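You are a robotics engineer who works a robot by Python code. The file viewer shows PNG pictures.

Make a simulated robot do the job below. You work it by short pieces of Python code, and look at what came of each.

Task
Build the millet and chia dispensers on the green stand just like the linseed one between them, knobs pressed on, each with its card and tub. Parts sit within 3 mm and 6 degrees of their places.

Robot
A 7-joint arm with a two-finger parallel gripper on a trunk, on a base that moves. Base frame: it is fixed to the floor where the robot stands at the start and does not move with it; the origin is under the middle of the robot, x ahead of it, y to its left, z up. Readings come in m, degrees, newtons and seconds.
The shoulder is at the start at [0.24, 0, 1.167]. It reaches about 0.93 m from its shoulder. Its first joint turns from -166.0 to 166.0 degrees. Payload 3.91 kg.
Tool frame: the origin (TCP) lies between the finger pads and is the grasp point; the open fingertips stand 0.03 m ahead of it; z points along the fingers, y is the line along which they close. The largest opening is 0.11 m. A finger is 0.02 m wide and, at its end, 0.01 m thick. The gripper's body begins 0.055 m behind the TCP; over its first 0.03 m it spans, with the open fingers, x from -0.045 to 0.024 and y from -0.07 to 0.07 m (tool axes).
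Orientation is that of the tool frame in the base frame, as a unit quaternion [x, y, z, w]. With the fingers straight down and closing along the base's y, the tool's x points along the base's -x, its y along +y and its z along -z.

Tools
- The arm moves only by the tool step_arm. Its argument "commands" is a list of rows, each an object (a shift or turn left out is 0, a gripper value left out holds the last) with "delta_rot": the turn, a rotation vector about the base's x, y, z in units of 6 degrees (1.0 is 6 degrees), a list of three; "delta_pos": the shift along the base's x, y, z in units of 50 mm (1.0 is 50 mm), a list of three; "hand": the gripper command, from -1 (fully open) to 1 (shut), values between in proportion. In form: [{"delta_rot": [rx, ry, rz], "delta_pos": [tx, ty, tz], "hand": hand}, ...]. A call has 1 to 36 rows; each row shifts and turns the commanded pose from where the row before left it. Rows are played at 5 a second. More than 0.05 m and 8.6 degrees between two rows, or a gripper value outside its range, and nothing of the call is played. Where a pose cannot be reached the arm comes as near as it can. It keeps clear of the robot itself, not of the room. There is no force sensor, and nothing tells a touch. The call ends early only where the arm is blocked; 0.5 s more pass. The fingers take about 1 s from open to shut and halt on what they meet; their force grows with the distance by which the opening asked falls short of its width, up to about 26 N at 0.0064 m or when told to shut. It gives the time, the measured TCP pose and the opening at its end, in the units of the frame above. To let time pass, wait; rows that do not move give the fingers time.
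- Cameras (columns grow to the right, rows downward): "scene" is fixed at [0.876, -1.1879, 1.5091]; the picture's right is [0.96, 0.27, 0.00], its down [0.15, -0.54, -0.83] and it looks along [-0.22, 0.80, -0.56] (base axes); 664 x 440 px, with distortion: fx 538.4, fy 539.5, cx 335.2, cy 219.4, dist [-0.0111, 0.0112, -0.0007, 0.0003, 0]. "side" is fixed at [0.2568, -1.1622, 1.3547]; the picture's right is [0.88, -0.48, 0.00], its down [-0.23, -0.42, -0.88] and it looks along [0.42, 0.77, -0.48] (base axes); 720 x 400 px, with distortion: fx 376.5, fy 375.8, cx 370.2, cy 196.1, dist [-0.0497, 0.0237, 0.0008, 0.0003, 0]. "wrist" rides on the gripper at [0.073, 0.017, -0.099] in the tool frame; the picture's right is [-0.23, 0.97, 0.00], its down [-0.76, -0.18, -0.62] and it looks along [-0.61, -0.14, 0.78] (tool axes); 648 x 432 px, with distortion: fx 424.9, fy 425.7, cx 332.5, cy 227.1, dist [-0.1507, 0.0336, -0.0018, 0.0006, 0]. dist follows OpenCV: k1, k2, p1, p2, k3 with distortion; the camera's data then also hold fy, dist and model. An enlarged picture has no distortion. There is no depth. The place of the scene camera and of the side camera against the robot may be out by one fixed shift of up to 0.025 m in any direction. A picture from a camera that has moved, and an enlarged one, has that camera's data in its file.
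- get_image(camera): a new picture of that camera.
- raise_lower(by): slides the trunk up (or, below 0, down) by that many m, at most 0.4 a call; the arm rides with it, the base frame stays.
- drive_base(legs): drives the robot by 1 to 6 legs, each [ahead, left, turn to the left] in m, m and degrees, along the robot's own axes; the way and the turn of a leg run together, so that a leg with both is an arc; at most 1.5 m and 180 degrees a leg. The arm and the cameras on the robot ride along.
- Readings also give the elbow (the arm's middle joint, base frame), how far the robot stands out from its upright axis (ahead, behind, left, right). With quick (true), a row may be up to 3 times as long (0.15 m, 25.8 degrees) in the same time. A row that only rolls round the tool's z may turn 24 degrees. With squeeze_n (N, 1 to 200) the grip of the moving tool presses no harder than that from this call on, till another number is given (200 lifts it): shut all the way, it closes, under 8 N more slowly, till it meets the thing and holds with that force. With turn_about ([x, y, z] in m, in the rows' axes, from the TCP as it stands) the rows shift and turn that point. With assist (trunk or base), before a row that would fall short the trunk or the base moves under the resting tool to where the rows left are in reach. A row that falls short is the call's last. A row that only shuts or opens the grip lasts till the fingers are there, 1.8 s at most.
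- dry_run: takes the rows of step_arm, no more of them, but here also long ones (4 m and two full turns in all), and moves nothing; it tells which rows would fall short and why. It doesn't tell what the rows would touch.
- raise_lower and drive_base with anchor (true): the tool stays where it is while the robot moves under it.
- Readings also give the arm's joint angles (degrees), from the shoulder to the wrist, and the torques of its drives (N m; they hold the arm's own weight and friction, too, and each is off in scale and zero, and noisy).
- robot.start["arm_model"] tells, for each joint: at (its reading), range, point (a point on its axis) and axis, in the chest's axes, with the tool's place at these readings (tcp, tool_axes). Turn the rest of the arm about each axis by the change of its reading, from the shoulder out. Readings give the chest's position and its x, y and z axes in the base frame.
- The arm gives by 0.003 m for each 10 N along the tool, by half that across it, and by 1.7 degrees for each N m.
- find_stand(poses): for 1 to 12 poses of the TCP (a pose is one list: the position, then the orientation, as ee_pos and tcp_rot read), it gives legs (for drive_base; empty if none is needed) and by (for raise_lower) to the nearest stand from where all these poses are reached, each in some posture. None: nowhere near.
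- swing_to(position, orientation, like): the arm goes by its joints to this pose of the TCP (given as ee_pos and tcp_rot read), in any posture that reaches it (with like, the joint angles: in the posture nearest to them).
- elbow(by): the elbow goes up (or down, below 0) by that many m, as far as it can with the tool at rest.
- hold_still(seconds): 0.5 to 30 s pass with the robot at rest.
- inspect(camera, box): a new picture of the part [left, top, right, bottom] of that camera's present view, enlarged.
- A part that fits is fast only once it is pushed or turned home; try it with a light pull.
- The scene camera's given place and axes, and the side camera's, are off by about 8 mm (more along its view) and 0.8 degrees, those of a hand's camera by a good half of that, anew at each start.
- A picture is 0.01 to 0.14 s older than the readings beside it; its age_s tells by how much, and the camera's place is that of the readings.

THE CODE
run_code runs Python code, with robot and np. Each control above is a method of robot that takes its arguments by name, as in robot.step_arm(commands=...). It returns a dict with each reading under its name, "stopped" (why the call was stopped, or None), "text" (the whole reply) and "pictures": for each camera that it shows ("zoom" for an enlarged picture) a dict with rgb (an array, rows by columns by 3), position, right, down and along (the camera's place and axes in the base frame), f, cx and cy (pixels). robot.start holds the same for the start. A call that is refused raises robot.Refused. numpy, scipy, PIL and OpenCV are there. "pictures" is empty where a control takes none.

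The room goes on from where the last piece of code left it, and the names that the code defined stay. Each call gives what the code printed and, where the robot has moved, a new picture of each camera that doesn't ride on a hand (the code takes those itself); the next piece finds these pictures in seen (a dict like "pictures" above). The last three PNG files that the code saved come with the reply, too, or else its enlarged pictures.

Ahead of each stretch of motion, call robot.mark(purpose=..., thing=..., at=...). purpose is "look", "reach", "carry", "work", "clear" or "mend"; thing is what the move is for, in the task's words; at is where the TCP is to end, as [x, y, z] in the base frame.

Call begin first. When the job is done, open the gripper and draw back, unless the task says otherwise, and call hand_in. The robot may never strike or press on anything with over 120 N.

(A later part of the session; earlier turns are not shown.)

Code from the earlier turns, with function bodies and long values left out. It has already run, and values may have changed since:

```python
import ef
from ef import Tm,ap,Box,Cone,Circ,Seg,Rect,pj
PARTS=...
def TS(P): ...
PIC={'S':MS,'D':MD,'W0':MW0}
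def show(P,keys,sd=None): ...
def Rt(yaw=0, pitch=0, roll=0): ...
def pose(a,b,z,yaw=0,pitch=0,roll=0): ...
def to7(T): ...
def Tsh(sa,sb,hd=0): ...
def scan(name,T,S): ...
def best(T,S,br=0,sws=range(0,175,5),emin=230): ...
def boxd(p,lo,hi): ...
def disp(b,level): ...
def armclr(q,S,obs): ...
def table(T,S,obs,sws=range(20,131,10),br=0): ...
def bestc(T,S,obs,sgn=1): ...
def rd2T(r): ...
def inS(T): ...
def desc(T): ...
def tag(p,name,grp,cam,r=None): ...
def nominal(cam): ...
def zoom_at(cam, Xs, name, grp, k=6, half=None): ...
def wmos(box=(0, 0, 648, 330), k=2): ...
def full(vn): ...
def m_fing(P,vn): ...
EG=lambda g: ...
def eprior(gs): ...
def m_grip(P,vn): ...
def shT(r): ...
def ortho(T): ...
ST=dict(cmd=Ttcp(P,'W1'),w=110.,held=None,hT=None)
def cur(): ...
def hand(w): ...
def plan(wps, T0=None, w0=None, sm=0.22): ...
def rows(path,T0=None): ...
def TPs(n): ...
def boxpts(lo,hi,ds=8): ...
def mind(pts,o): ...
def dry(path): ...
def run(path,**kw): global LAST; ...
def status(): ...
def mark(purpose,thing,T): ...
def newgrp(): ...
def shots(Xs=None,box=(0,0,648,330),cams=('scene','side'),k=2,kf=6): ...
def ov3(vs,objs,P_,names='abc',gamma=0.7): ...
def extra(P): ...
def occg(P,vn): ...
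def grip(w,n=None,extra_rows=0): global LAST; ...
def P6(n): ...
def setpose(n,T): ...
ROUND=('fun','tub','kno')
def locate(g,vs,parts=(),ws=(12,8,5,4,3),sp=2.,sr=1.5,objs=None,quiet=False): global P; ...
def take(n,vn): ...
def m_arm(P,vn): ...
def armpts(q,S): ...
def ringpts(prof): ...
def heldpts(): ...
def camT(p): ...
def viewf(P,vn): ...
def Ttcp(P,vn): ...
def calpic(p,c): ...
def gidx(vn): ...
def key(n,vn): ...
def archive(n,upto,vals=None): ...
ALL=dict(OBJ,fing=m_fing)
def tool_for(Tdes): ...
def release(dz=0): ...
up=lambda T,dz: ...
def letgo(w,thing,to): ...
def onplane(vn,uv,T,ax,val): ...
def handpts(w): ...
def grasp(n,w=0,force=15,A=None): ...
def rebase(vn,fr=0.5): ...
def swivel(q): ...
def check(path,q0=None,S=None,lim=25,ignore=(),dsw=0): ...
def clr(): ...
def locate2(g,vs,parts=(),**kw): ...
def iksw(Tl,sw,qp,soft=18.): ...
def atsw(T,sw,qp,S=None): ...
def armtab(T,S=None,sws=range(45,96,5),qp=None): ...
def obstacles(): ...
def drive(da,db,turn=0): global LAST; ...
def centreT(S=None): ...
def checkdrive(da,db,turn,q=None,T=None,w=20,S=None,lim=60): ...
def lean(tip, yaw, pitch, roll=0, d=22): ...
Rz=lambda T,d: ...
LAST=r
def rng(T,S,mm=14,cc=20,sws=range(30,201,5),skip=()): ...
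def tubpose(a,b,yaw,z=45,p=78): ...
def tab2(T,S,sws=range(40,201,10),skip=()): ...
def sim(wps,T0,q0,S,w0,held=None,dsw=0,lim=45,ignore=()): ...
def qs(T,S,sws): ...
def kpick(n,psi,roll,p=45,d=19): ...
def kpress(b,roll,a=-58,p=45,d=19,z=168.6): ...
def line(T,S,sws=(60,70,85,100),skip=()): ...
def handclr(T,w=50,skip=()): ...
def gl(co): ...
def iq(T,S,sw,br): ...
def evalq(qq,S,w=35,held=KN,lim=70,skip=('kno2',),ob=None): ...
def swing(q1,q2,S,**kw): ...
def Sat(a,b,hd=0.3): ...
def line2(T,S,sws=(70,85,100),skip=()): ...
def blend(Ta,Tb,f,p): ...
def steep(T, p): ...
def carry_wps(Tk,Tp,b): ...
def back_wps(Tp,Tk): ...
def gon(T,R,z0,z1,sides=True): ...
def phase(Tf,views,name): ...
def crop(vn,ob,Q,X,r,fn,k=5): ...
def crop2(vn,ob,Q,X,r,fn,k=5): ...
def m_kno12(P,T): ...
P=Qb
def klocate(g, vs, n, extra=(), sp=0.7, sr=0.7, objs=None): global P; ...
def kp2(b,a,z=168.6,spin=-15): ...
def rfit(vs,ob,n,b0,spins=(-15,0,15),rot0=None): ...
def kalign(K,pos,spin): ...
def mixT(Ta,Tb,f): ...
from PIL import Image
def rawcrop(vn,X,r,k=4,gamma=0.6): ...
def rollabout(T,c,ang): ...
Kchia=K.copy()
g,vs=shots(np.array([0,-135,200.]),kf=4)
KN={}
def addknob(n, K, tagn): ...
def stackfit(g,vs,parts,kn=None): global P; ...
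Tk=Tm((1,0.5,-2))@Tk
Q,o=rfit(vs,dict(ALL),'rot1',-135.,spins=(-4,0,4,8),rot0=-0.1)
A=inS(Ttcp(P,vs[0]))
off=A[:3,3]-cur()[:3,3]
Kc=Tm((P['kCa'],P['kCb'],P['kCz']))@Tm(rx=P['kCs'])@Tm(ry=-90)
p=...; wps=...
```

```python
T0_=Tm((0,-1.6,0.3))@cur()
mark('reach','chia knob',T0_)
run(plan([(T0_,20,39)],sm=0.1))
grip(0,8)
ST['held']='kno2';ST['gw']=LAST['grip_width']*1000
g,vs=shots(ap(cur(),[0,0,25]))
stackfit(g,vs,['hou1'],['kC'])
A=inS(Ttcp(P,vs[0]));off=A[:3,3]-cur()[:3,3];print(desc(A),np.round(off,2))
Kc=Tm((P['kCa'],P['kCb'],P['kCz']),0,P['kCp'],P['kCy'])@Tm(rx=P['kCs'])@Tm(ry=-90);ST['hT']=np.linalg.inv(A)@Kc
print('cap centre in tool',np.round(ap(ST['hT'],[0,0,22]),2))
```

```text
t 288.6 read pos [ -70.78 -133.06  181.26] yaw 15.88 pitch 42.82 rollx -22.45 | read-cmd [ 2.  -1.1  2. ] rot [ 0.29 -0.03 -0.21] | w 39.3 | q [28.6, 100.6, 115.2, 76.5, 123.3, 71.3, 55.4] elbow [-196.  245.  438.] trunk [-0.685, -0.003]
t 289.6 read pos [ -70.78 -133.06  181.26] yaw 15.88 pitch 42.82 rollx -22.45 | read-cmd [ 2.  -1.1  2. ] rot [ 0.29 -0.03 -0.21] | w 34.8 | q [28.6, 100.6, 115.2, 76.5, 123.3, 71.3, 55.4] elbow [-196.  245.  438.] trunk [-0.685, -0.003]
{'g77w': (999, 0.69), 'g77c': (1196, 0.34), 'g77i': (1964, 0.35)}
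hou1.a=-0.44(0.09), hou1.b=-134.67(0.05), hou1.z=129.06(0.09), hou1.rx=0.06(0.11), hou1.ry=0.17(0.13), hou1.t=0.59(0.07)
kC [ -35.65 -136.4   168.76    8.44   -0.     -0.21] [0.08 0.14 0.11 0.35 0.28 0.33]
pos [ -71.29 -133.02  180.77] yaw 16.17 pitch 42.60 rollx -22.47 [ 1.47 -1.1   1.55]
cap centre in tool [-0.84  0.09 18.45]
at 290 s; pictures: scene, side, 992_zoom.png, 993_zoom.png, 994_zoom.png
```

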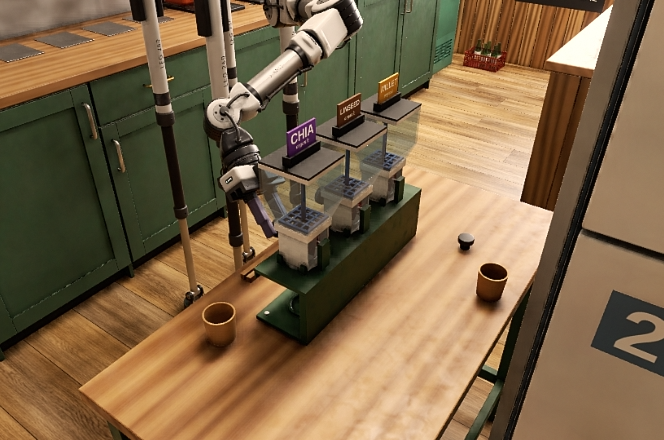

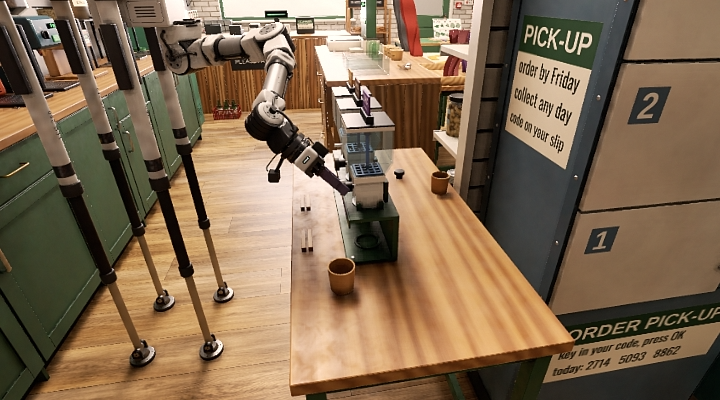

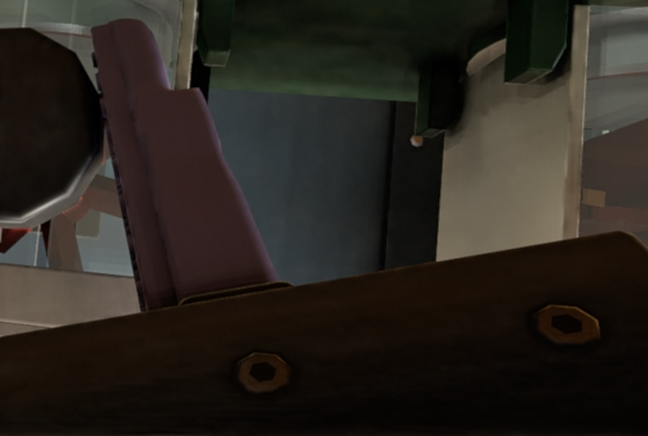

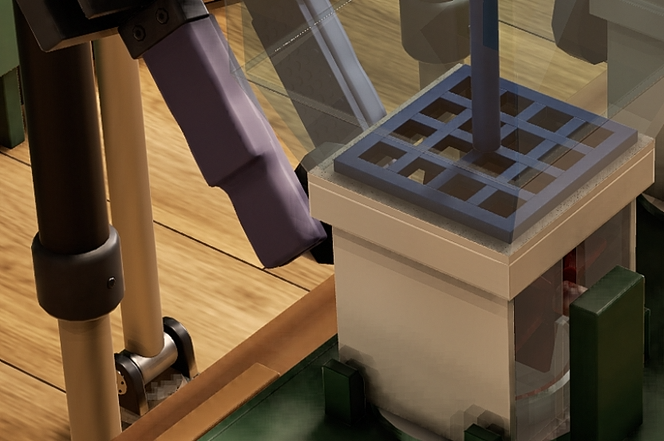

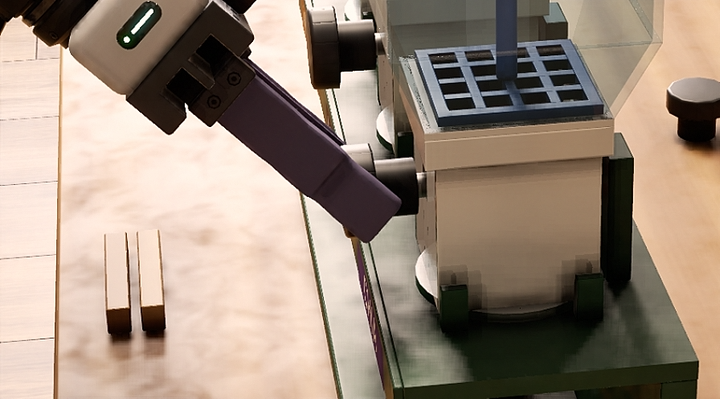

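```python
def kturn(ang,tgt,Kc,A,n=4,v=60):
    # turn the held knob about its own axis; its hub end goes to tgt on the way
    off=A[:3,3]-cur()[:3,3];c=Kc[:3,3]-off;d=np.array(tgt)-Kc[:3,3]
    return [(Tm(d*f)@rollabout(cur(),c,ang*f),v) for f in np.linspace(1/n,1,n)]
def kmeas(t,parts,b):
    global g,vs,A,Kc
    g,vs=shots(ap(cur(),[0,0,25]))
    zoom_at('scene',np.array([0,b,300.]),g+'c2',g,5);zoom_at('side',np.array([0,b,300.]),g+'i2',g,5)
    if ST['held']:
        Kp=inS(Ttcp(P,vs[0]))@ST['hT'];sp=np.degrees(np.arctan2(-Kp[1,0],Kp[2,0]))
        P.update({t+'a':Kp[0,3],t+'b':Kp[1,3],t+'z':Kp[2,3],t+'s':sp})
    stackfit(g,vs+[g+'c2',g+'i2'],parts,[t])
    A=inS(Ttcp(P,vs[0]));off=A[:3,3]-cur()[:3,3];print(desc(A),np.round(off,2))
    Kc=Tm((P[t+'a'],P[t+'b'],P[t+'z']),0,P[t+'p'],P[t+'y'])@Tm(rx=P[t+'s'])@Tm(ry=-90)
    if ST['held']: ST['hT']=np.linalg.inv(A)@Kc;print('cap centre in tool',np.round(ap(ST['hT'],[0,0,22]),2))
wps=kturn(21,(-35.9,-136.2,168.8),Kc,A)
p=plan(wps,sm=0.15);check(p,lim=12,ignore=('kno2','rot1'))
mark('work','chia knob',kturn(43,(-35.9,-136.2,168.8),Kc,A)[-1][0])
run(p)
setpose('rot1',Tm((0.2,-135.6,168.6),rx=29.4)@Tm((0,0,-P['rz'])))
kmeas('kC',['hou1','hop1','gra1','lid1','carC'],-135)
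```

```text
rows 9 | near: held-hou1 5@0 | q_end [ 38.  98. 116.  60. 115.  83.  78.] sw 64..64 end 64 margins [126.  24.  31.  58.  41.  32.  94.] 
t 291.7 read pos [ -70.04 -137.67  182.26] yaw -4.12 pitch 45.20 rollx 6.33 | read-cmd [ 3.  -1.4  2.6] rot [ 0.02 -0.19 -0.04] | w 34.8 | q [38.7, 98.9, 117.8, 60.3, 113.1, 81.9, 77.6] elbow [-233.  196.  428.] trunk [-0.685, -0.003]
{'g78w': (1202, 0.51), 'g78c': (1218, 0.29), 'g78i': (1928, 0.33), 'g78c2': (2121, 0.21), 'g78i2': (3545, 0.2)}
hou1.a=-0.40(0.09), hou1.b=-134.77(0.05), hou1.z=129.05(0.08), hou1.rx=-0.14(0.08), hou1.ry=0.09(0.13), hou1.t=1.04(0.06)
hop1.a=-0.80(0.03), hop1.b=-134.63(0.07), hop1.z=191.81(0.03), hop1.rx=-0.09(0.03), hop1.ry=0.09(0.02), hop1.t=1.24(0.05)
gra1.a=0.52(0.03), gra1.b=-134.34(0.06), gra1.z=206.83(0.04), gra1.rx=-0.11(0.06), gra1.ry=-0.03(0.05), gra1.t=1.18(0.09)
lid1.a=-0.69(0.03), lid1.b=-133.88(0.08), lid1.z=313.67(0.03), lid1.rx=-0.03(0.04), lid1.ry=0.00(0.04), lid1.t=-178.79(0.05)
carC.a=-0.88(0.14), carC.b=-133.24(0.20), carC.z=325.59(0.13), carC.rx=0.04(0.26), carC.ry=-0.02(0.19), carC.t=1.00(0.10)
kC [ -35.47 -136.28  169.74   30.42    0.26    0.08] [0.08 0.13 0.1  0.29 0.27 0.3 ]
pos [ -71.24 -137.25  182.06] yaw -3.90 pitch 45.03 rollx 6.19 [ 1.76 -1.01  2.38]
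cap centre in tool [-1.02 -0.11 18.41]
at 292 s; pictures: scene, side, 1004_zoom.png, 1005_zoom.png, 1006_zoom.png
```

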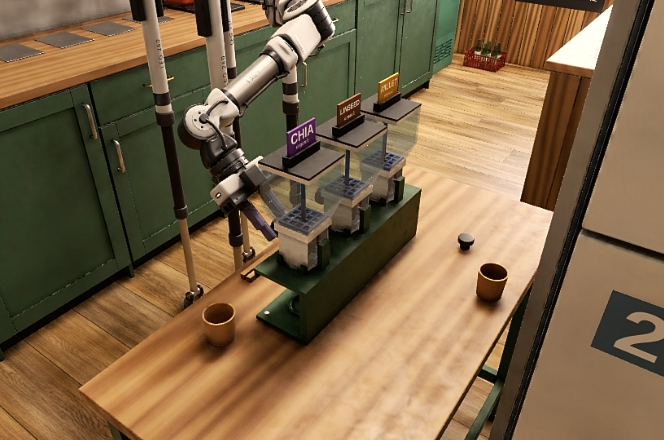

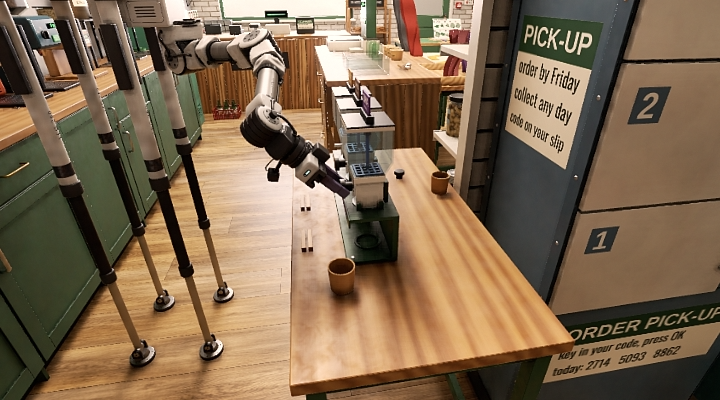

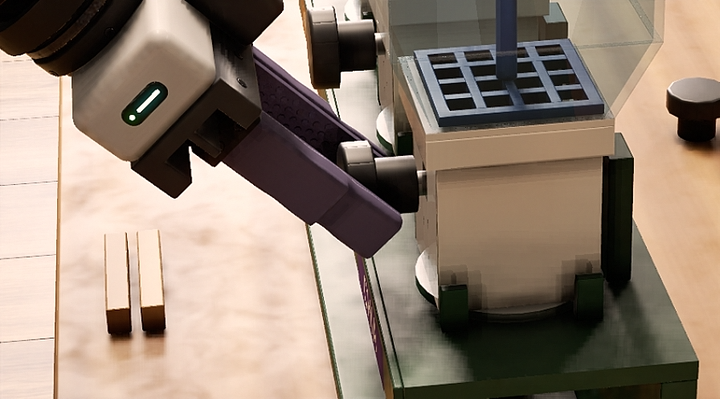

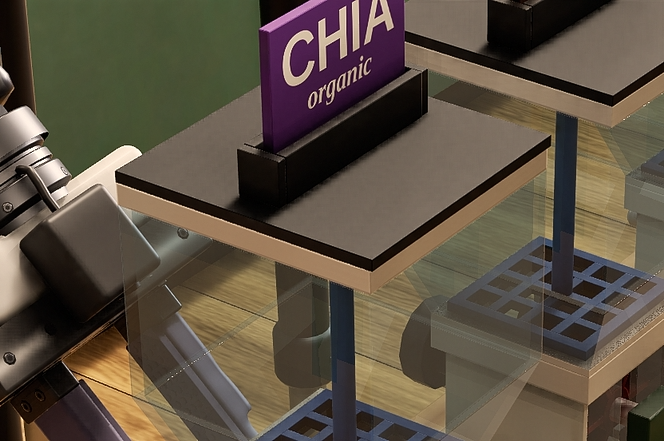

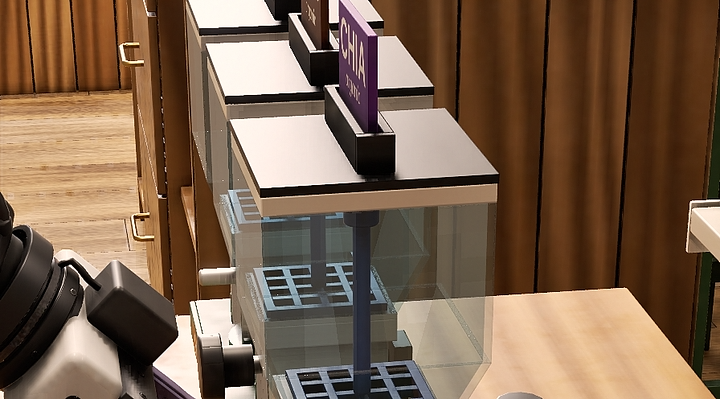

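```python
wps=kturn(22.5,(-36.3,-136.4,168.3),Kc,A)
p=plan(wps,sm=0.15);check(p,lim=14,ignore=('kno2','rot1'))
run(p)
setpose('rot1',Tm((0.2,-135.6,168.8),rx=53)@Tm((0,0,-P['rz'])))
kmeas('kC',['hou1','hop1','gra1','lid1','carC'],-135)
```

```text
rows 9 | near: held-hou1 6@0, fing-hou1 13@0, held-hop1 14@0 | q_end [ 54.  91. 119.  30. 113.  93. 105.] sw 61..61 end 61 margins [110.  25.  28.  28.  51.  22.  67.] 
t 293.7 read pos [ -72.21 -141.8   178.66] yaw -24.33 pitch 39.46 rollx 36.17 | read-cmd [ 1.6 -0.8  1.7] rot [ 0.18 -0.17  0.05] | w 34.8 | q [54.8, 91.2, 122.5, 29.5, 109.6, 92.2, 105.5] elbow [-310.  132.  377.] trunk [-0.685, -0.003]
{'g79w': (1444, 0.55), 'g79c': (1210, 0.32), 'g79i': (2000, 0.36), 'g79c2': (2130, 0.23), 'g79i2': (3554, 0.21)}
hou1.a=-0.33(0.08), hou1.b=-134.69(0.05), hou1.z=129.01(0.09), hou1.rx=-0.00(0.09), hou1.ry=0.02(0.12), hou1.t=1.21(0.06)
hop1.a=-0.81(0.03), hop1.b=-134.63(0.07), hop1.z=191.81(0.03), hop1.rx=-0.09(0.03), hop1.ry=0.07(0.02), hop1.t=1.35(0.05)
gra1.a=0.47(0.04), gra1.b=-134.30(0.06), gra1.z=206.83(0.04), gra1.rx=-0.09(0.06), gra1.ry=0.02(0.05), gra1.t=1.34(0.09)
lid1.a=-0.74(0.03), lid1.b=-133.86(0.08), lid1.z=313.68(0.03), lid1.rx=-0.04(0.04), lid1.ry=-0.02(0.04), lid1.t=-178.62(0.05)
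carC.a=-0.92(0.14), carC.b=-133.19(0.20), carC.z=325.60(0.13), carC.rx=0.06(0.26), carC.ry=-0.04(0.19), carC.t=1.16(0.10)
kC [ -36.86 -135.85  168.14   53.77   -0.6     0.27] [0.08 0.11 0.1  0.28 0.26 0.27]
pos [ -72.4  -141.78  178.9 ] yaw -24.00 pitch 39.27 rollx 36.08 [ 1.44 -0.77  1.97]
cap centre in tool [-0.79  0.01 18.37]
at 294 s; pictures: scene, side, 1016_zoom.png, 1017_zoom.png, 1018_zoom.png
```

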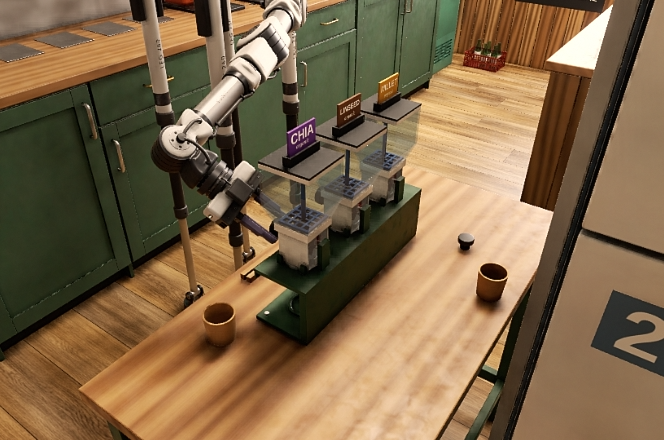

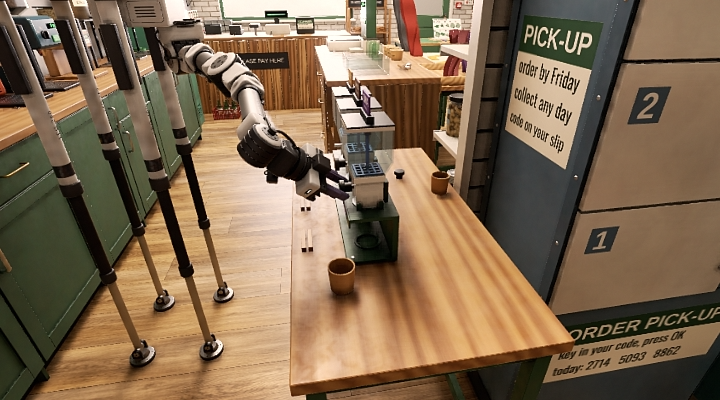

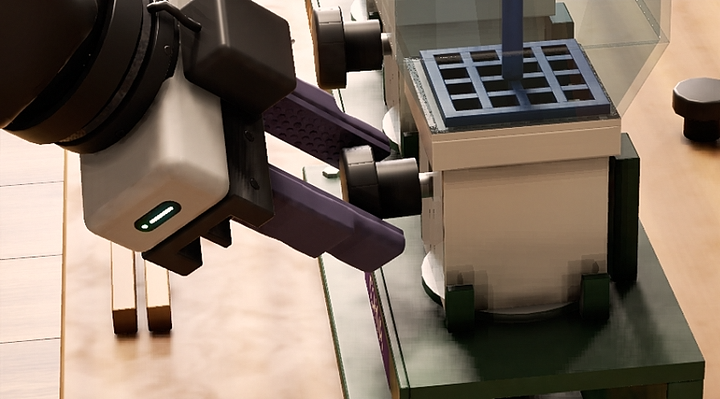

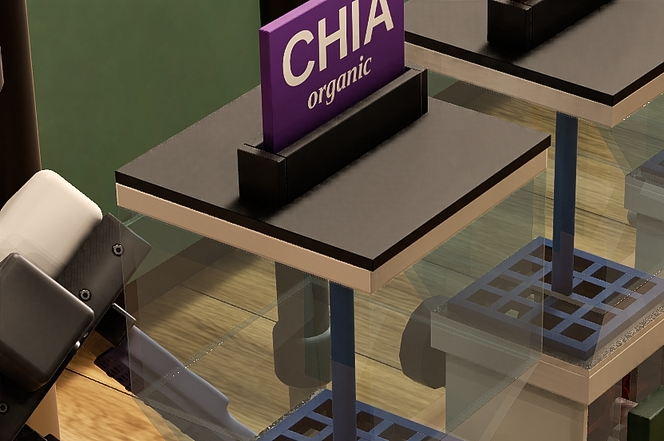

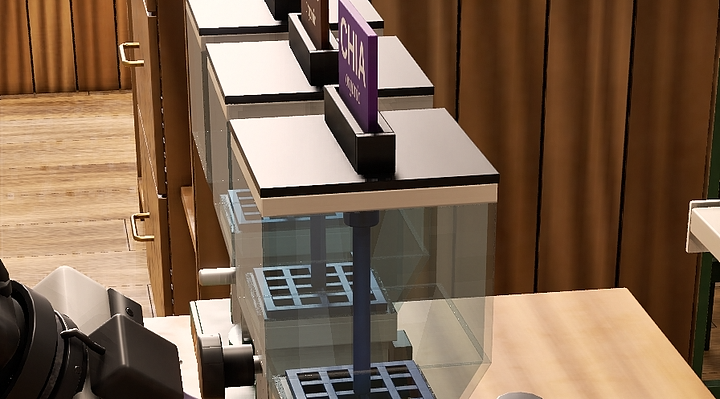

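```python
Tback=Tm((-30,0,3))@cur()
letgo(48,'chia knob',Tback)
P['kCs']=56.2
setpose('rot1',Tm((-0.7,-135.0,168.4),rx=56.25)@Tm((0,0,-P['rz'])))
kmeas('kC',['hou1','hop1','gra1','lid1','carC'],-135)
Q,o=rfit(vs,dict(ALL),'rot1',-135.,spins=(48,56,62),rot0=-0.7)
crop2(vs[0],o,Q,[-26,-135,168.6],200,'a.png',k=2)
```

```text
t 294.5 read pos [ -72.18 -141.58  178.66] yaw -24.18 pitch 39.43 rollx 36.20 | read-cmd [ 1.7 -0.6  1.7] rot [ 0.21 -0.16  0.22] | w 48.0 | q [55.2, 90.9, 122.5, 28.5, 109.6, 92.0, 106.0] elbow [-308.  132.  377.] trunk [-0.685, -0.003]
{'g80w': (1592, 0.58), 'g80c': (1261, 0.35), 'g80i': (1995, 0.37), 'g80c2': (2125, 0.23), 'g80i2': (3547, 0.2)}
hou1.a=-0.38(0.09), hou1.b=-134.66(0.06), hou1.z=129.02(0.11), hou1.rx=0.09(0.09), hou1.ry=0.08(0.13), hou1.t=1.28(0.06)
hop1.a=-0.79(0.03), hop1.b=-134.68(0.07), hop1.z=191.81(0.03), hop1.rx=-0.10(0.03), hop1.ry=0.07(0.02), hop1.t=1.38(0.05)
gra1.a=0.52(0.04), gra1.b=-134.30(0.06), gra1.z=206.81(0.04), gra1.rx=-0.10(0.06), gra1.ry=-0.05(0.05), gra1.t=1.30(0.09)
lid1.a=-0.72(0.03), lid1.b=-133.86(0.08), lid1.z=313.68(0.03), lid1.rx=-0.04(0.04), lid1.ry=-0.02(0.04), lid1.t=-178.63(0.05)
carC.a=-0.92(0.15), carC.b=-133.17(0.20), carC.z=325.60(0.13), carC.rx=0.07(0.26), carC.ry=-0.02(0.19), carC.t=1.15(0.10)
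kC [ -35.95 -136.53  168.8    55.53   -0.15    0.2 ] [0.06 0.11 0.09 0.27 0.24 0.25]
pos [ -71.91 -142.6   178.62] yaw -24.04 pitch 39.26 rollx 36.15 [ 1.93 -1.59  1.69]
{'g80w': (2094, 0.58), 'g80c': (1731, 0.35), 'g80i': (2636, 0.36)}
[   0.32 -134.7   168.16   53.9     0.04    0.76] end [ -50.54 -135.37  168.2 ] sd [0.1  0.05 0.06 0.19]
{'g80w': (2181, 0.53), 'g80c': (1731, 0.34), 'g80i': (2645, 0.37)}
[   0.03 -135.33  168.39   56.09   -0.04    1.11] end [ -50.82 -136.31  168.35] sd [0.07 0.03 0.04 0.1 ]
{'g80w': (2182, 0.53), 'g80c': (1732, 0.34), 'g80i': (2644, 0.37)}
[   0.02 -135.33  168.38   56.1    -0.03    1.1 ] end [ -50.82 -136.3   168.35] sd [0.07 0.03 0.04 0.1 ]
at 295 s; pictures: scene, side, a.png
```

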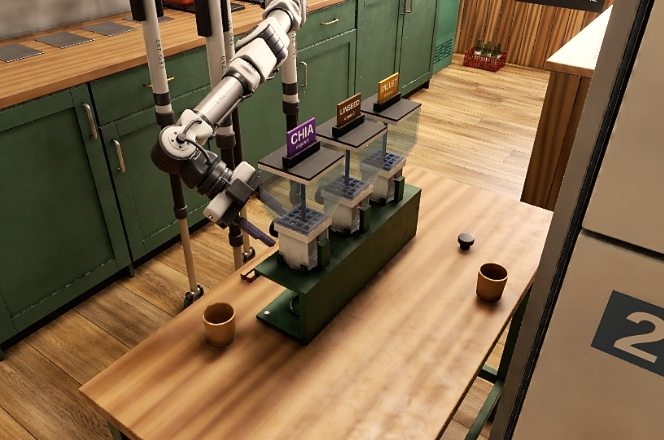

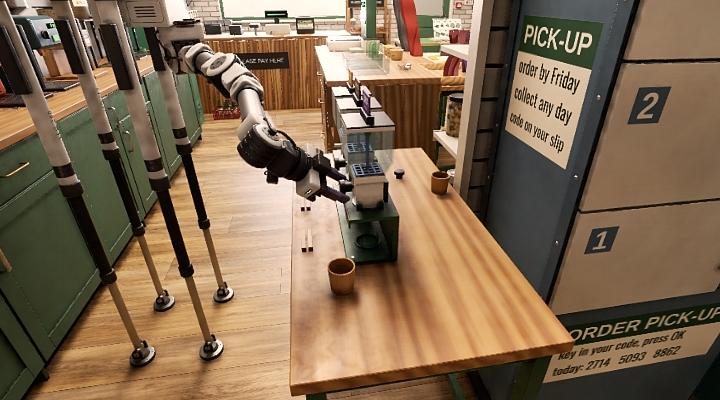

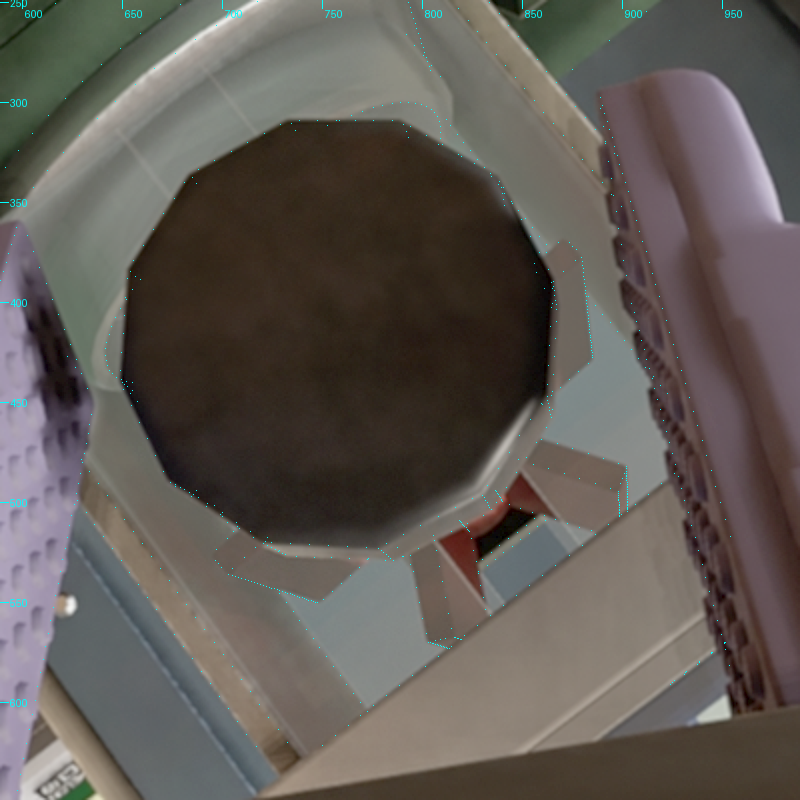

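```python
setpose('rot1',Tm((0.0,-135.3,168.4),rz=1.1)@Tm(rx=56.1)@Tm((0,0,-P['rz'])))
setpose('kno2',Kc)
Tp=cur()
wps=[(Tm((-42,0,4))@Tp,100),(blend(Tp,kp2(135,-120,149),0.6,(-150,-60,178)),250),(steep(blend(kp2(135,-120,149),Tk,0.32,(-165,140,150)),25),250),(steep(blend(kp2(135,-120,149),Tk,0.5,(-115,305,115)),20),250),(steep(blend(kp2(135,-120,149),Tk,0.82,(70,325,125)),35),250,52),(Tm((-8,12,55))@Tk,200),(Tm((-2,3,14))@Tk,80)]
p=plan(wps)
for d in(-15,0,20): check(p,dsw=d,lim=35)
dry(p)
for T,w in p[::2]: print(desc(T),round(w))
```

```text
rows 31 | near: fing-kno2 1@0, fing-kno1 6@30, fing-stand 13@0, fing-hou1 15@0, fing-hop1 15@0, fing-pegs 16@0, fing-rot1 17@0, fing-table 19@30, fing-fun1 21@0, fing-gra1 30@0, body-hop1 33@0 | q_end [-25.  88. 120.  72.  49.  20.  43.] sw 50..66 end 66 margins [108.  16.  17.  13.  48.  23.  68.] 
rows 31 | near: fing-kno2 1@0, fing-kno1 6@30, fing-stand 13@0, fing-hou1 15@0, fing-hop1 15@0, fing-pegs 16@0, fing-rot1 17@0, fing-table 19@30, fing-fun1 21@0, fing-gra1 30@0, body-hop1 33@0 | q_end [-25.  88. 120.  72.  49.  20.  43.] sw 58..66 end 66 margins [110.  16.  24.  13.  48.  20.  67.] 
rows 31 | near: fing-kno2 1@0, fing-kno1 6@30, fing-stand 13@0, fing-hou1 15@0, fing-hop1 15@0, fing-pegs 16@0, fing-rot1 17@0, fing-table 19@30, fing-fun1 21@0, fing-gra1 30@0, body-hop1 33@0 | q_end [-26.  86. 117.  72.  55.  22.  39.] sw 70..78 end 70 margins [112.  20.  30.  13.  35.  15.  65.] 
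dry: every row is in reach
pos [ -74.79 -141.01  177.02] yaw -24.19 pitch 39.37 rollx 35.87 48
pos [ -91.58 -140.15  178.55] yaw -23.99 pitch 39.48 rollx 35.55 48
pos [-121.71 -120.21  179.9 ] yaw -19.10 pitch 41.73 rollx 27.95 48
pos [-142.88  -72.19  177.85] yaw -5.11 pitch 44.14 rollx 8.85 48
pos [-153.12  -15.91  171.77] yaw 12.10 pitch 38.97 rollx -7.08 48
pos [-157.73   43.02  163.58] yaw 26.71 pitch 28.85 rollx -16.06 48
pos [-161.53  102.68  155.1 ] yaw 38.43 pitch 17.34 rollx -21.26 48
pos [-152.76  175.41  142.2 ] yaw 48.55 pitch 7.16 rollx -22.67 48
pos [-124.55  261.41  124.54] yaw 58.43 pitch -0.46 rollx -21.21 48
pos [-72.77 307.18 117.85] yaw 69.14 pitch -9.50 rollx -20.63 49
pos [ -2.98 317.09 121.04] yaw 80.73 pitch -20.29 rollx -20.03 50
pos [ 65.38 314.87 119.75] yaw 93.50 pitch -30.95 rollx -16.43 52
pos [123.89 281.64 101.6 ] yaw 108.44 pitch -40.38 rollx -7.82 52
pos [156.83 253.89  74.75] yaw 118.50 pitch -44.66 rollx -0.73 52
pos [162.8  246.91  52.13] yaw 119.50 pitch -45.00 rollx 0.00 52
pos [163.48 245.88  47.44] yaw 119.50 pitch -45.00 rollx 0.00 52
at 295 s; pictures: scene, side
```

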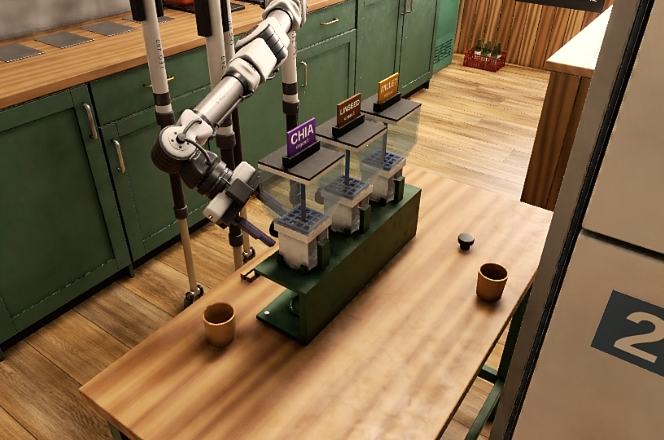

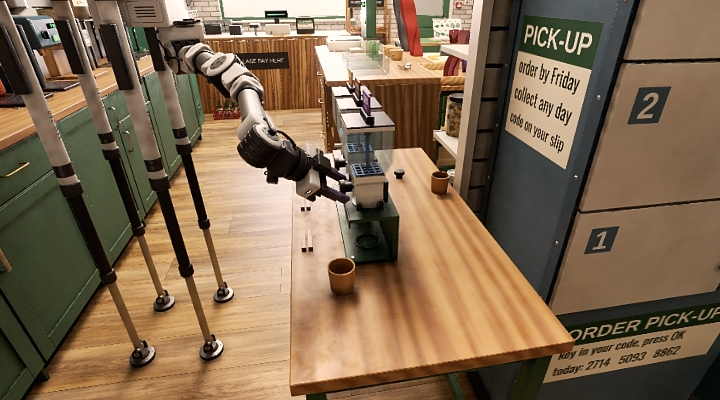

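```python
wps[0]=(Tm((-52,0,4))@Tp,90)
p=plan(wps);check(p,lim=14)
mark('reach','millet knob',Tk)
run(p);clr()
g,vs=shots(np.array([171,231,20.]))
A=locate(g,vs,['kno1'])
print(P['kno1.t'],PARTS['kno1'])
Image.fromarray(PIC[vs[0]]['rgb']).save('a.png')
```

```text
rows 32 | near: fing-kno2 1@0, fing-kno1 6@31, fing-stand 13@0 | q_end [-25.  88. 120.  72.  49.  20.  43.] sw 58..66 end 66 margins [110.  16.  24.  13.  48.  19.  67.] 
t 301.3 read pos [164.33 244.53  48.36] yaw 119.73 pitch -44.92 rollx 0.21 | read-cmd [ 0.8 -1.3  0.9] rot [-0.    0.17  0.08] | w 51.6 | q [-30.7, 70.0, 93.6, 71.8, 88.1, 38.8, 28.3] elbow [-185.  589.  261.] trunk [-0.685, -0.003]
sw 99.3 arm clearance 86 (kno1)
{'g81w': (237, 0.52), 'g81c': (353, 0.25), 'g81i': (1986, 0.3)}
tool pos [164.77 244.7   48.6 ] yaw 119.75 pitch -44.88 rollx 0.35 | minus cmd [ 1.29 -1.18  1.16] [-0.02  0.28  0.  ] e [ 0.47  0.01  0.24  0.02  0.1  -0.07] sd [0.07 0.17 0.16 0.24 0.1  0.11]
kno1.a=171.22(0.12), kno1.b=230.53(0.22), kno1.z=0.22(0.12), kno1.rx=-0.55(0.36), kno1.ry=-0.14(0.29), kno1.t=14.50
14.5 ('kno', 170.1, 230.7, 0)
at 301 s; pictures: scene, side, a.png
```

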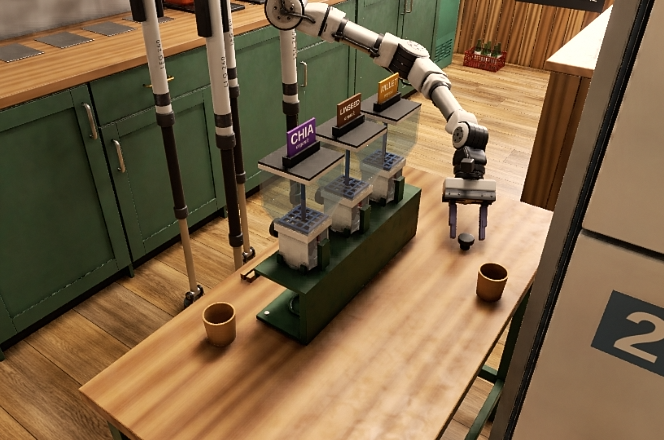

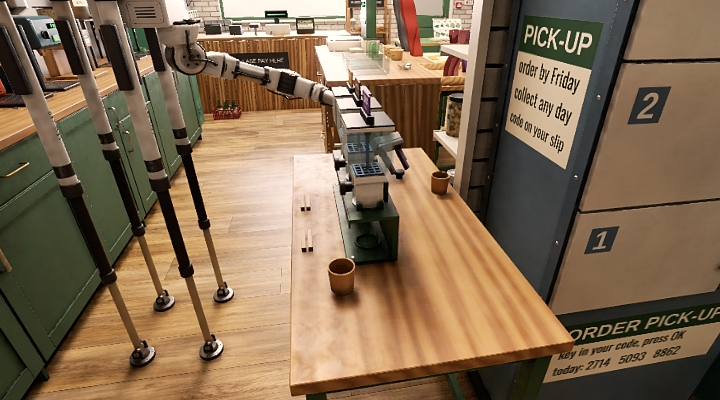

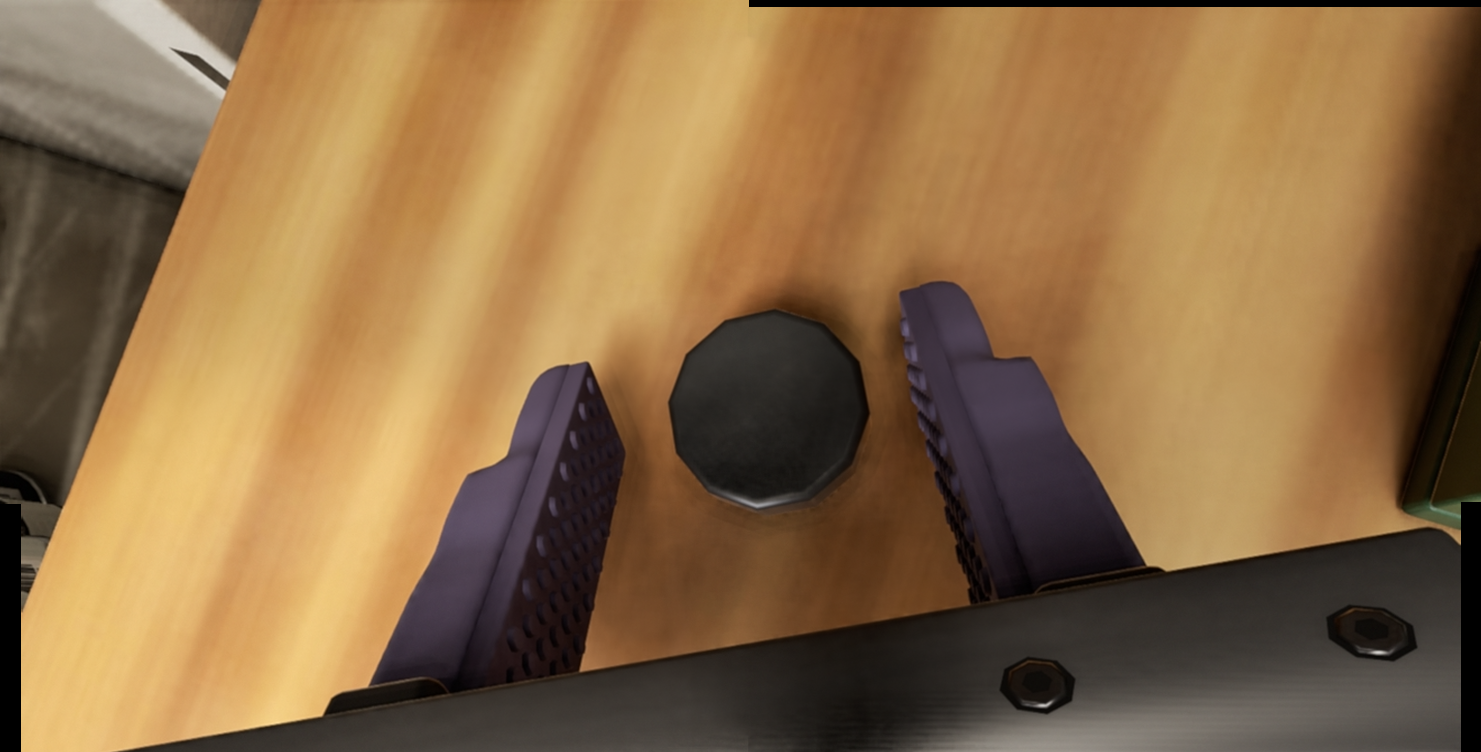

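```python
P['kno1.rx']=0.;P['kno1.ry']=0.;P['kno1.z']=0.
off=A[:3,3]-cur()[:3,3]
Tk=Tm(-off)@kpick('kno1',-60.7,180)
print(desc(Tk))
p=plan([(Tk,40,44)],sm=0.15);check(p,lim=10)
mark('reach','millet knob',Tk)
run(p)
g,vs=shots(np.array([171,231,20.]))
A=locate(g,vs,['kno1'])
print('cap centre in tool',np.round(ap(np.linalg.inv(A)@TPs('kno1'),[0,0,22]),2))
```

```text
pos [163.35 243.43  34.27] yaw 119.30 pitch -45.00 rollx 0.00
rows 5 | near: fing-kno1 1@4, fing-table 6@4 | q_end [-30.  69.  94.  71.  88.  38.  29.] sw 99..99 end 99 margins [133.  54.  53.  69.  75.  76. 143.] 
t 302.9 read pos [165.37 241.82  36.56] yaw 119.73 pitch -44.92 rollx 0.21 | read-cmd [ 2.  -1.6  2.3] rot [-0.    0.17  0.28] | w 48.7 | q [-29.9, 68.9, 93.7, 70.2, 87.9, 38.1, 29.6] elbow [-185.  581.  256.] trunk [-0.685, -0.003]
{'g82w': (225, 0.51), 'g82c': (357, 0.22), 'g82i': (1985, 0.31)}
tool pos [165.34 242.19  36.26] yaw 119.88 pitch -44.85 rollx 0.33 | minus cmd [ 1.98 -1.24  1.99] [0.01 0.27 0.35] e [ 0.08  0.35 -0.3   0.05  0.09  0.07] sd [0.06 0.2  0.17 0.25 0.12 0.17]
kno1.a=171.26(0.12), kno1.b=230.15(0.24), kno1.z=0.24(0.14), kno1.rx=-1.30(0.34), kno1.ry=0.04(0.29), kno1.t=14.50
cap centre in tool [-0.74  0.6  19.05]
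at 303 s; pictures: scene, side, 1050_zoom.png, 1051_zoom.png, 1052_zoom.png
```

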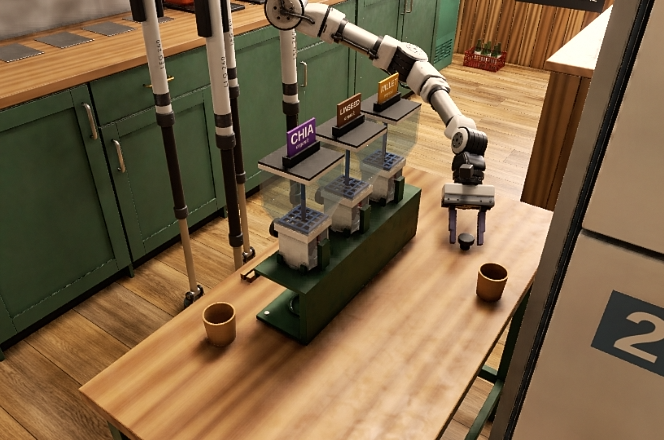

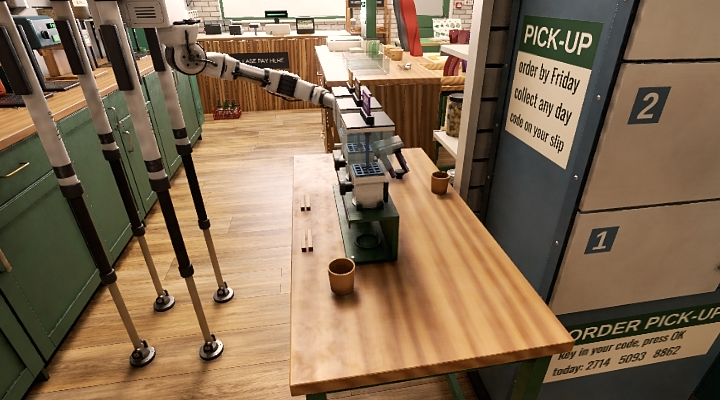

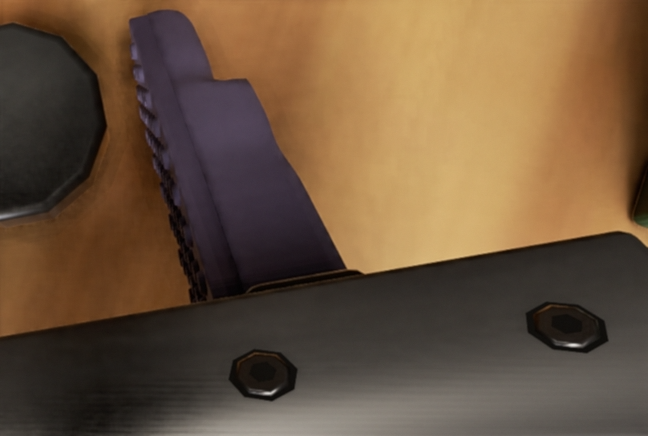

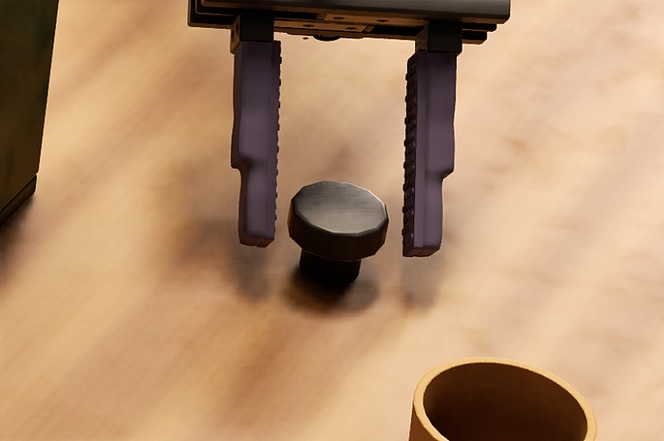

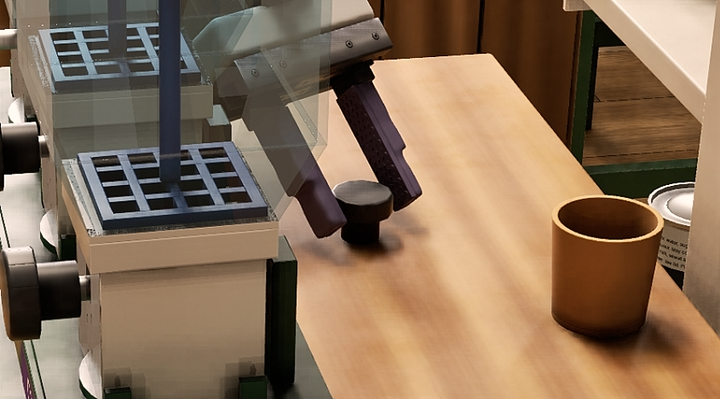

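```python
P['kno1.rx']=0.;P['kno1.ry']=0.;P['kno1.z']=0.
grasp('kno1',0,200,A=A)
g,vs=shots(np.array([171,231,20.]))
A,K,h2,ob=klocate(g,vs,'kno1');ST['hT']=h2
S=inS(shT(LAST));q0=np.array(LAST['joint angles'],float)
for s0 in(-33.5,-3.5,-63.5):
    print('--- spin',s0)
    Tp=kp2(135,-120,149,s0)
    wps=carry_wps(cur(),Tp,135)
    for d in(-25,0):
        q,p=sim(wps,cur(),q0,S,0,dsw=d,lim=30,ignore=('kno1',))
        w2=[(kp2(135,-77,168.5,s0),60),(kp2(135,-57,168.5,s0),30)]+[(kp2(135,-58,168.5,s0+42*f),60) for f in np.linspace(1/6,1,6)]
        q2,p2=sim(w2,Tp,q,S,0,lim=30,ignore=('kno1','rot2'))
```

```text
t 303.5 read pos [165.41 241.73  36.46] yaw 119.66 pitch -44.96 rollx 0.28 | read-cmd [ 2.1 -1.7  2.2] rot [-0.06  0.19  0.16] | w 33.9 | q [-29.9, 68.9, 93.7, 70.2, 87.9, 38.1, 29.6] elbow [-185.  581.  256.] trunk [-0.685, -0.003]
{'g83w': (278, 0.59), 'g83c': (477, 0.22), 'g83i': (3096, 0.31)}
tool pos [165.37 242.32  36.28] yaw 119.82 pitch -44.96 rollx 0.37 | minus cmd [ 2.01 -1.11  2.01] [-0.09  0.24  0.26] sd [0.05 0.16 0.14 0.23 0.12 0.17]
slip [ 0.47  0.62  0.19 -0.93 -0.09  1.31] sd [0.04 0.04 0.13 0.29 0.24 0.24] cap centre in tool [-0.77  0.13 19.09] axis in tool [ 0.694  0.002 -0.72 ]
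knob hub end [171.72 230.59   0.24] cap front [171.54 231.06  27.73] axis [-0.006  0.017  1.   ] x [0.963 0.271 0.002] {}
--- spin -33.5
rows 23 | near: held-table -1@0, fing-table 7@0 | q_end [-14. 107. 119. 137. 157.  74.  19.] sw 63..75 end 63 margins [115.  17.  28.   8.   7.  38. 136.] 
rows 23 | near: held-hou2 3@11, fing-hou2 11@11, held-hop2 13@14, fing-hop2 13@9, fing-stand 17@9, fing-pegs 18@10, held-fun2 19@13, fing-fun2 24@22, held-stand 26@14, fing-gra2 27@10, held-gra2 28@14, body-hop2 29@11, held-pegs 30@21 | q_end [ -3. 107. 111. 117. 123.  89.  65.] sw 63..65 end 65 margins [145.  16.  28.  10.   7.  26. 107.] 
rows 23 | near: held-table -1@0, fing-table 7@0 | q_end [-14. 107. 119. 137. 157.  74.  19.] sw 63..100 end 63 margins [110.  17.  28.   8.   7.  28. 126.] 
rows 23 | near: held-hou2 3@11, fing-hou2 11@11, held-hop2 13@14, fing-hop2 13@9, fing-stand 17@9, fing-pegs 18@10, held-fun2 19@13, fing-fun2 24@22, held-stand 26@14, fing-gra2 27@10, held-gra2 28@14, body-hop2 29@11, held-pegs 30@21 | q_end [ -3. 107. 111. 117. 123.  89.  65.] sw 63..65 end 65 margins [145.  16.  28.  10.   7.  26. 107.] 
--- spin -3.5
rows 24 | near: held-table -1@0, fing-table 7@0 | q_end [ -7.  98. 108. 128. 134.  94.  52.] sw 75..75 end 75 margins [115.  24.  33.  11.  30.  21. 120.] 
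rows 23 | near: held-hou2 3@11, fing-hop2 11@22, fing-hou2 11@11, held-hop2 13@22, fing-fun2 15@22, fing-stand 15@22, fing-pegs 18@19, held-fun2 19@12, fing-gra2 25@22, held-stand 26@14, held-gra2 28@22, body-hop2 29@11, held-pegs 30@20 | q_end [ 13. 109. 122. 103. 110. 102.  83.] sw 55..75 end 55 margins [151.  15.  25.  19.  30.  13.  89.] 
rows 24 | near: held-table -1@0, fing-table 7@0 | q_end [ -8.  92. 105. 128. 138.  99.  57.] sw 82..100 end 82 margins [110.  32.  42.  11.  26.  16. 115.] 
rows 23 | near: held-hou2 3@11, fing-hop2 11@22, fing-hou2 11@11, held-hop2 13@22, fing-fun2 15@22, fing-stand 15@22, fing-pegs 18@19, held-fun2 19@12, fing-gra2 25@22, held-stand 26@14, held-gra2 28@22, body-hop2 29@11, held-pegs 30@20 | q_end [ 13. 109. 122. 103. 110. 102.  83.] sw 55..82 end 55 margins [151.  15.  25.  19.  26.  13.  89.] 
--- spin -63.5
rows 24 | near: held-table -1@0, fing-table 7@0 | q_end [-30.  94. 112. 142. 161.  66.  10.] sw 75..174 end 171 margins [115.  24.  33.   5.   3.  49. 136.] UNREACHED [18, 19, 20, 21, 22, 23]
rows 23 | near: held-hou2 3@11, fing-hop2 7@10, fing-hou2 11@11, fing-stand 13@10, held-hop2 13@14, fing-fun2 17@10, fing-pegs 18@17, held-fun2 19@13, fing-gra2 20@10, held-stand 26@14, held-gra2 28@14, body-hop2 29@22, held-pegs 30@16 | q_end [-19.  98. 106. 127. 144.  77.  49.] sw 32..108 end 76 margins [134.  26.  35.   5.   0.  38. 123.] UNREACHED [0, 1, 2, 3, 4, 5, 6, 7, 8, 9, 10, 11, 12, 13, 14]
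rows 24 | near: held-table -1@0, fing-table 7@0 | q_end [-37.  75. 106. 142. 161.  73.  31.] sw 94..174 end 171 margins [110.  47.  41.   5.   3.  36. 141.] UNREACHED [18, 19, 20, 21, 22, 23]
rows 23 | near: held-hou2 3@11, fing-hop2 7@10, fing-hou2 11@11, fing-stand 13@10, held-hop2 13@14, fing-fun2 17@10, fing-pegs 18@17, held-fun2 19@13, fing-gra2 20@10, held-stand 26@14, held-gra2 28@14, body-hop2 29@22, held-pegs 30@16 | q_end [-19.  98. 106. 127. 144.  77.  49.] sw 30..100 end 76 margins [127.  26.  36.   5.   0.  38. 123.] UNREACHED [0, 1, 2, 3, 4, 5, 6, 7, 8, 9, 10, 11, 12, 13, 14]
at 304 s; pictures: scene, side, 1060_zoom.png, 1061_zoom.png, 1062_zoom.png
```

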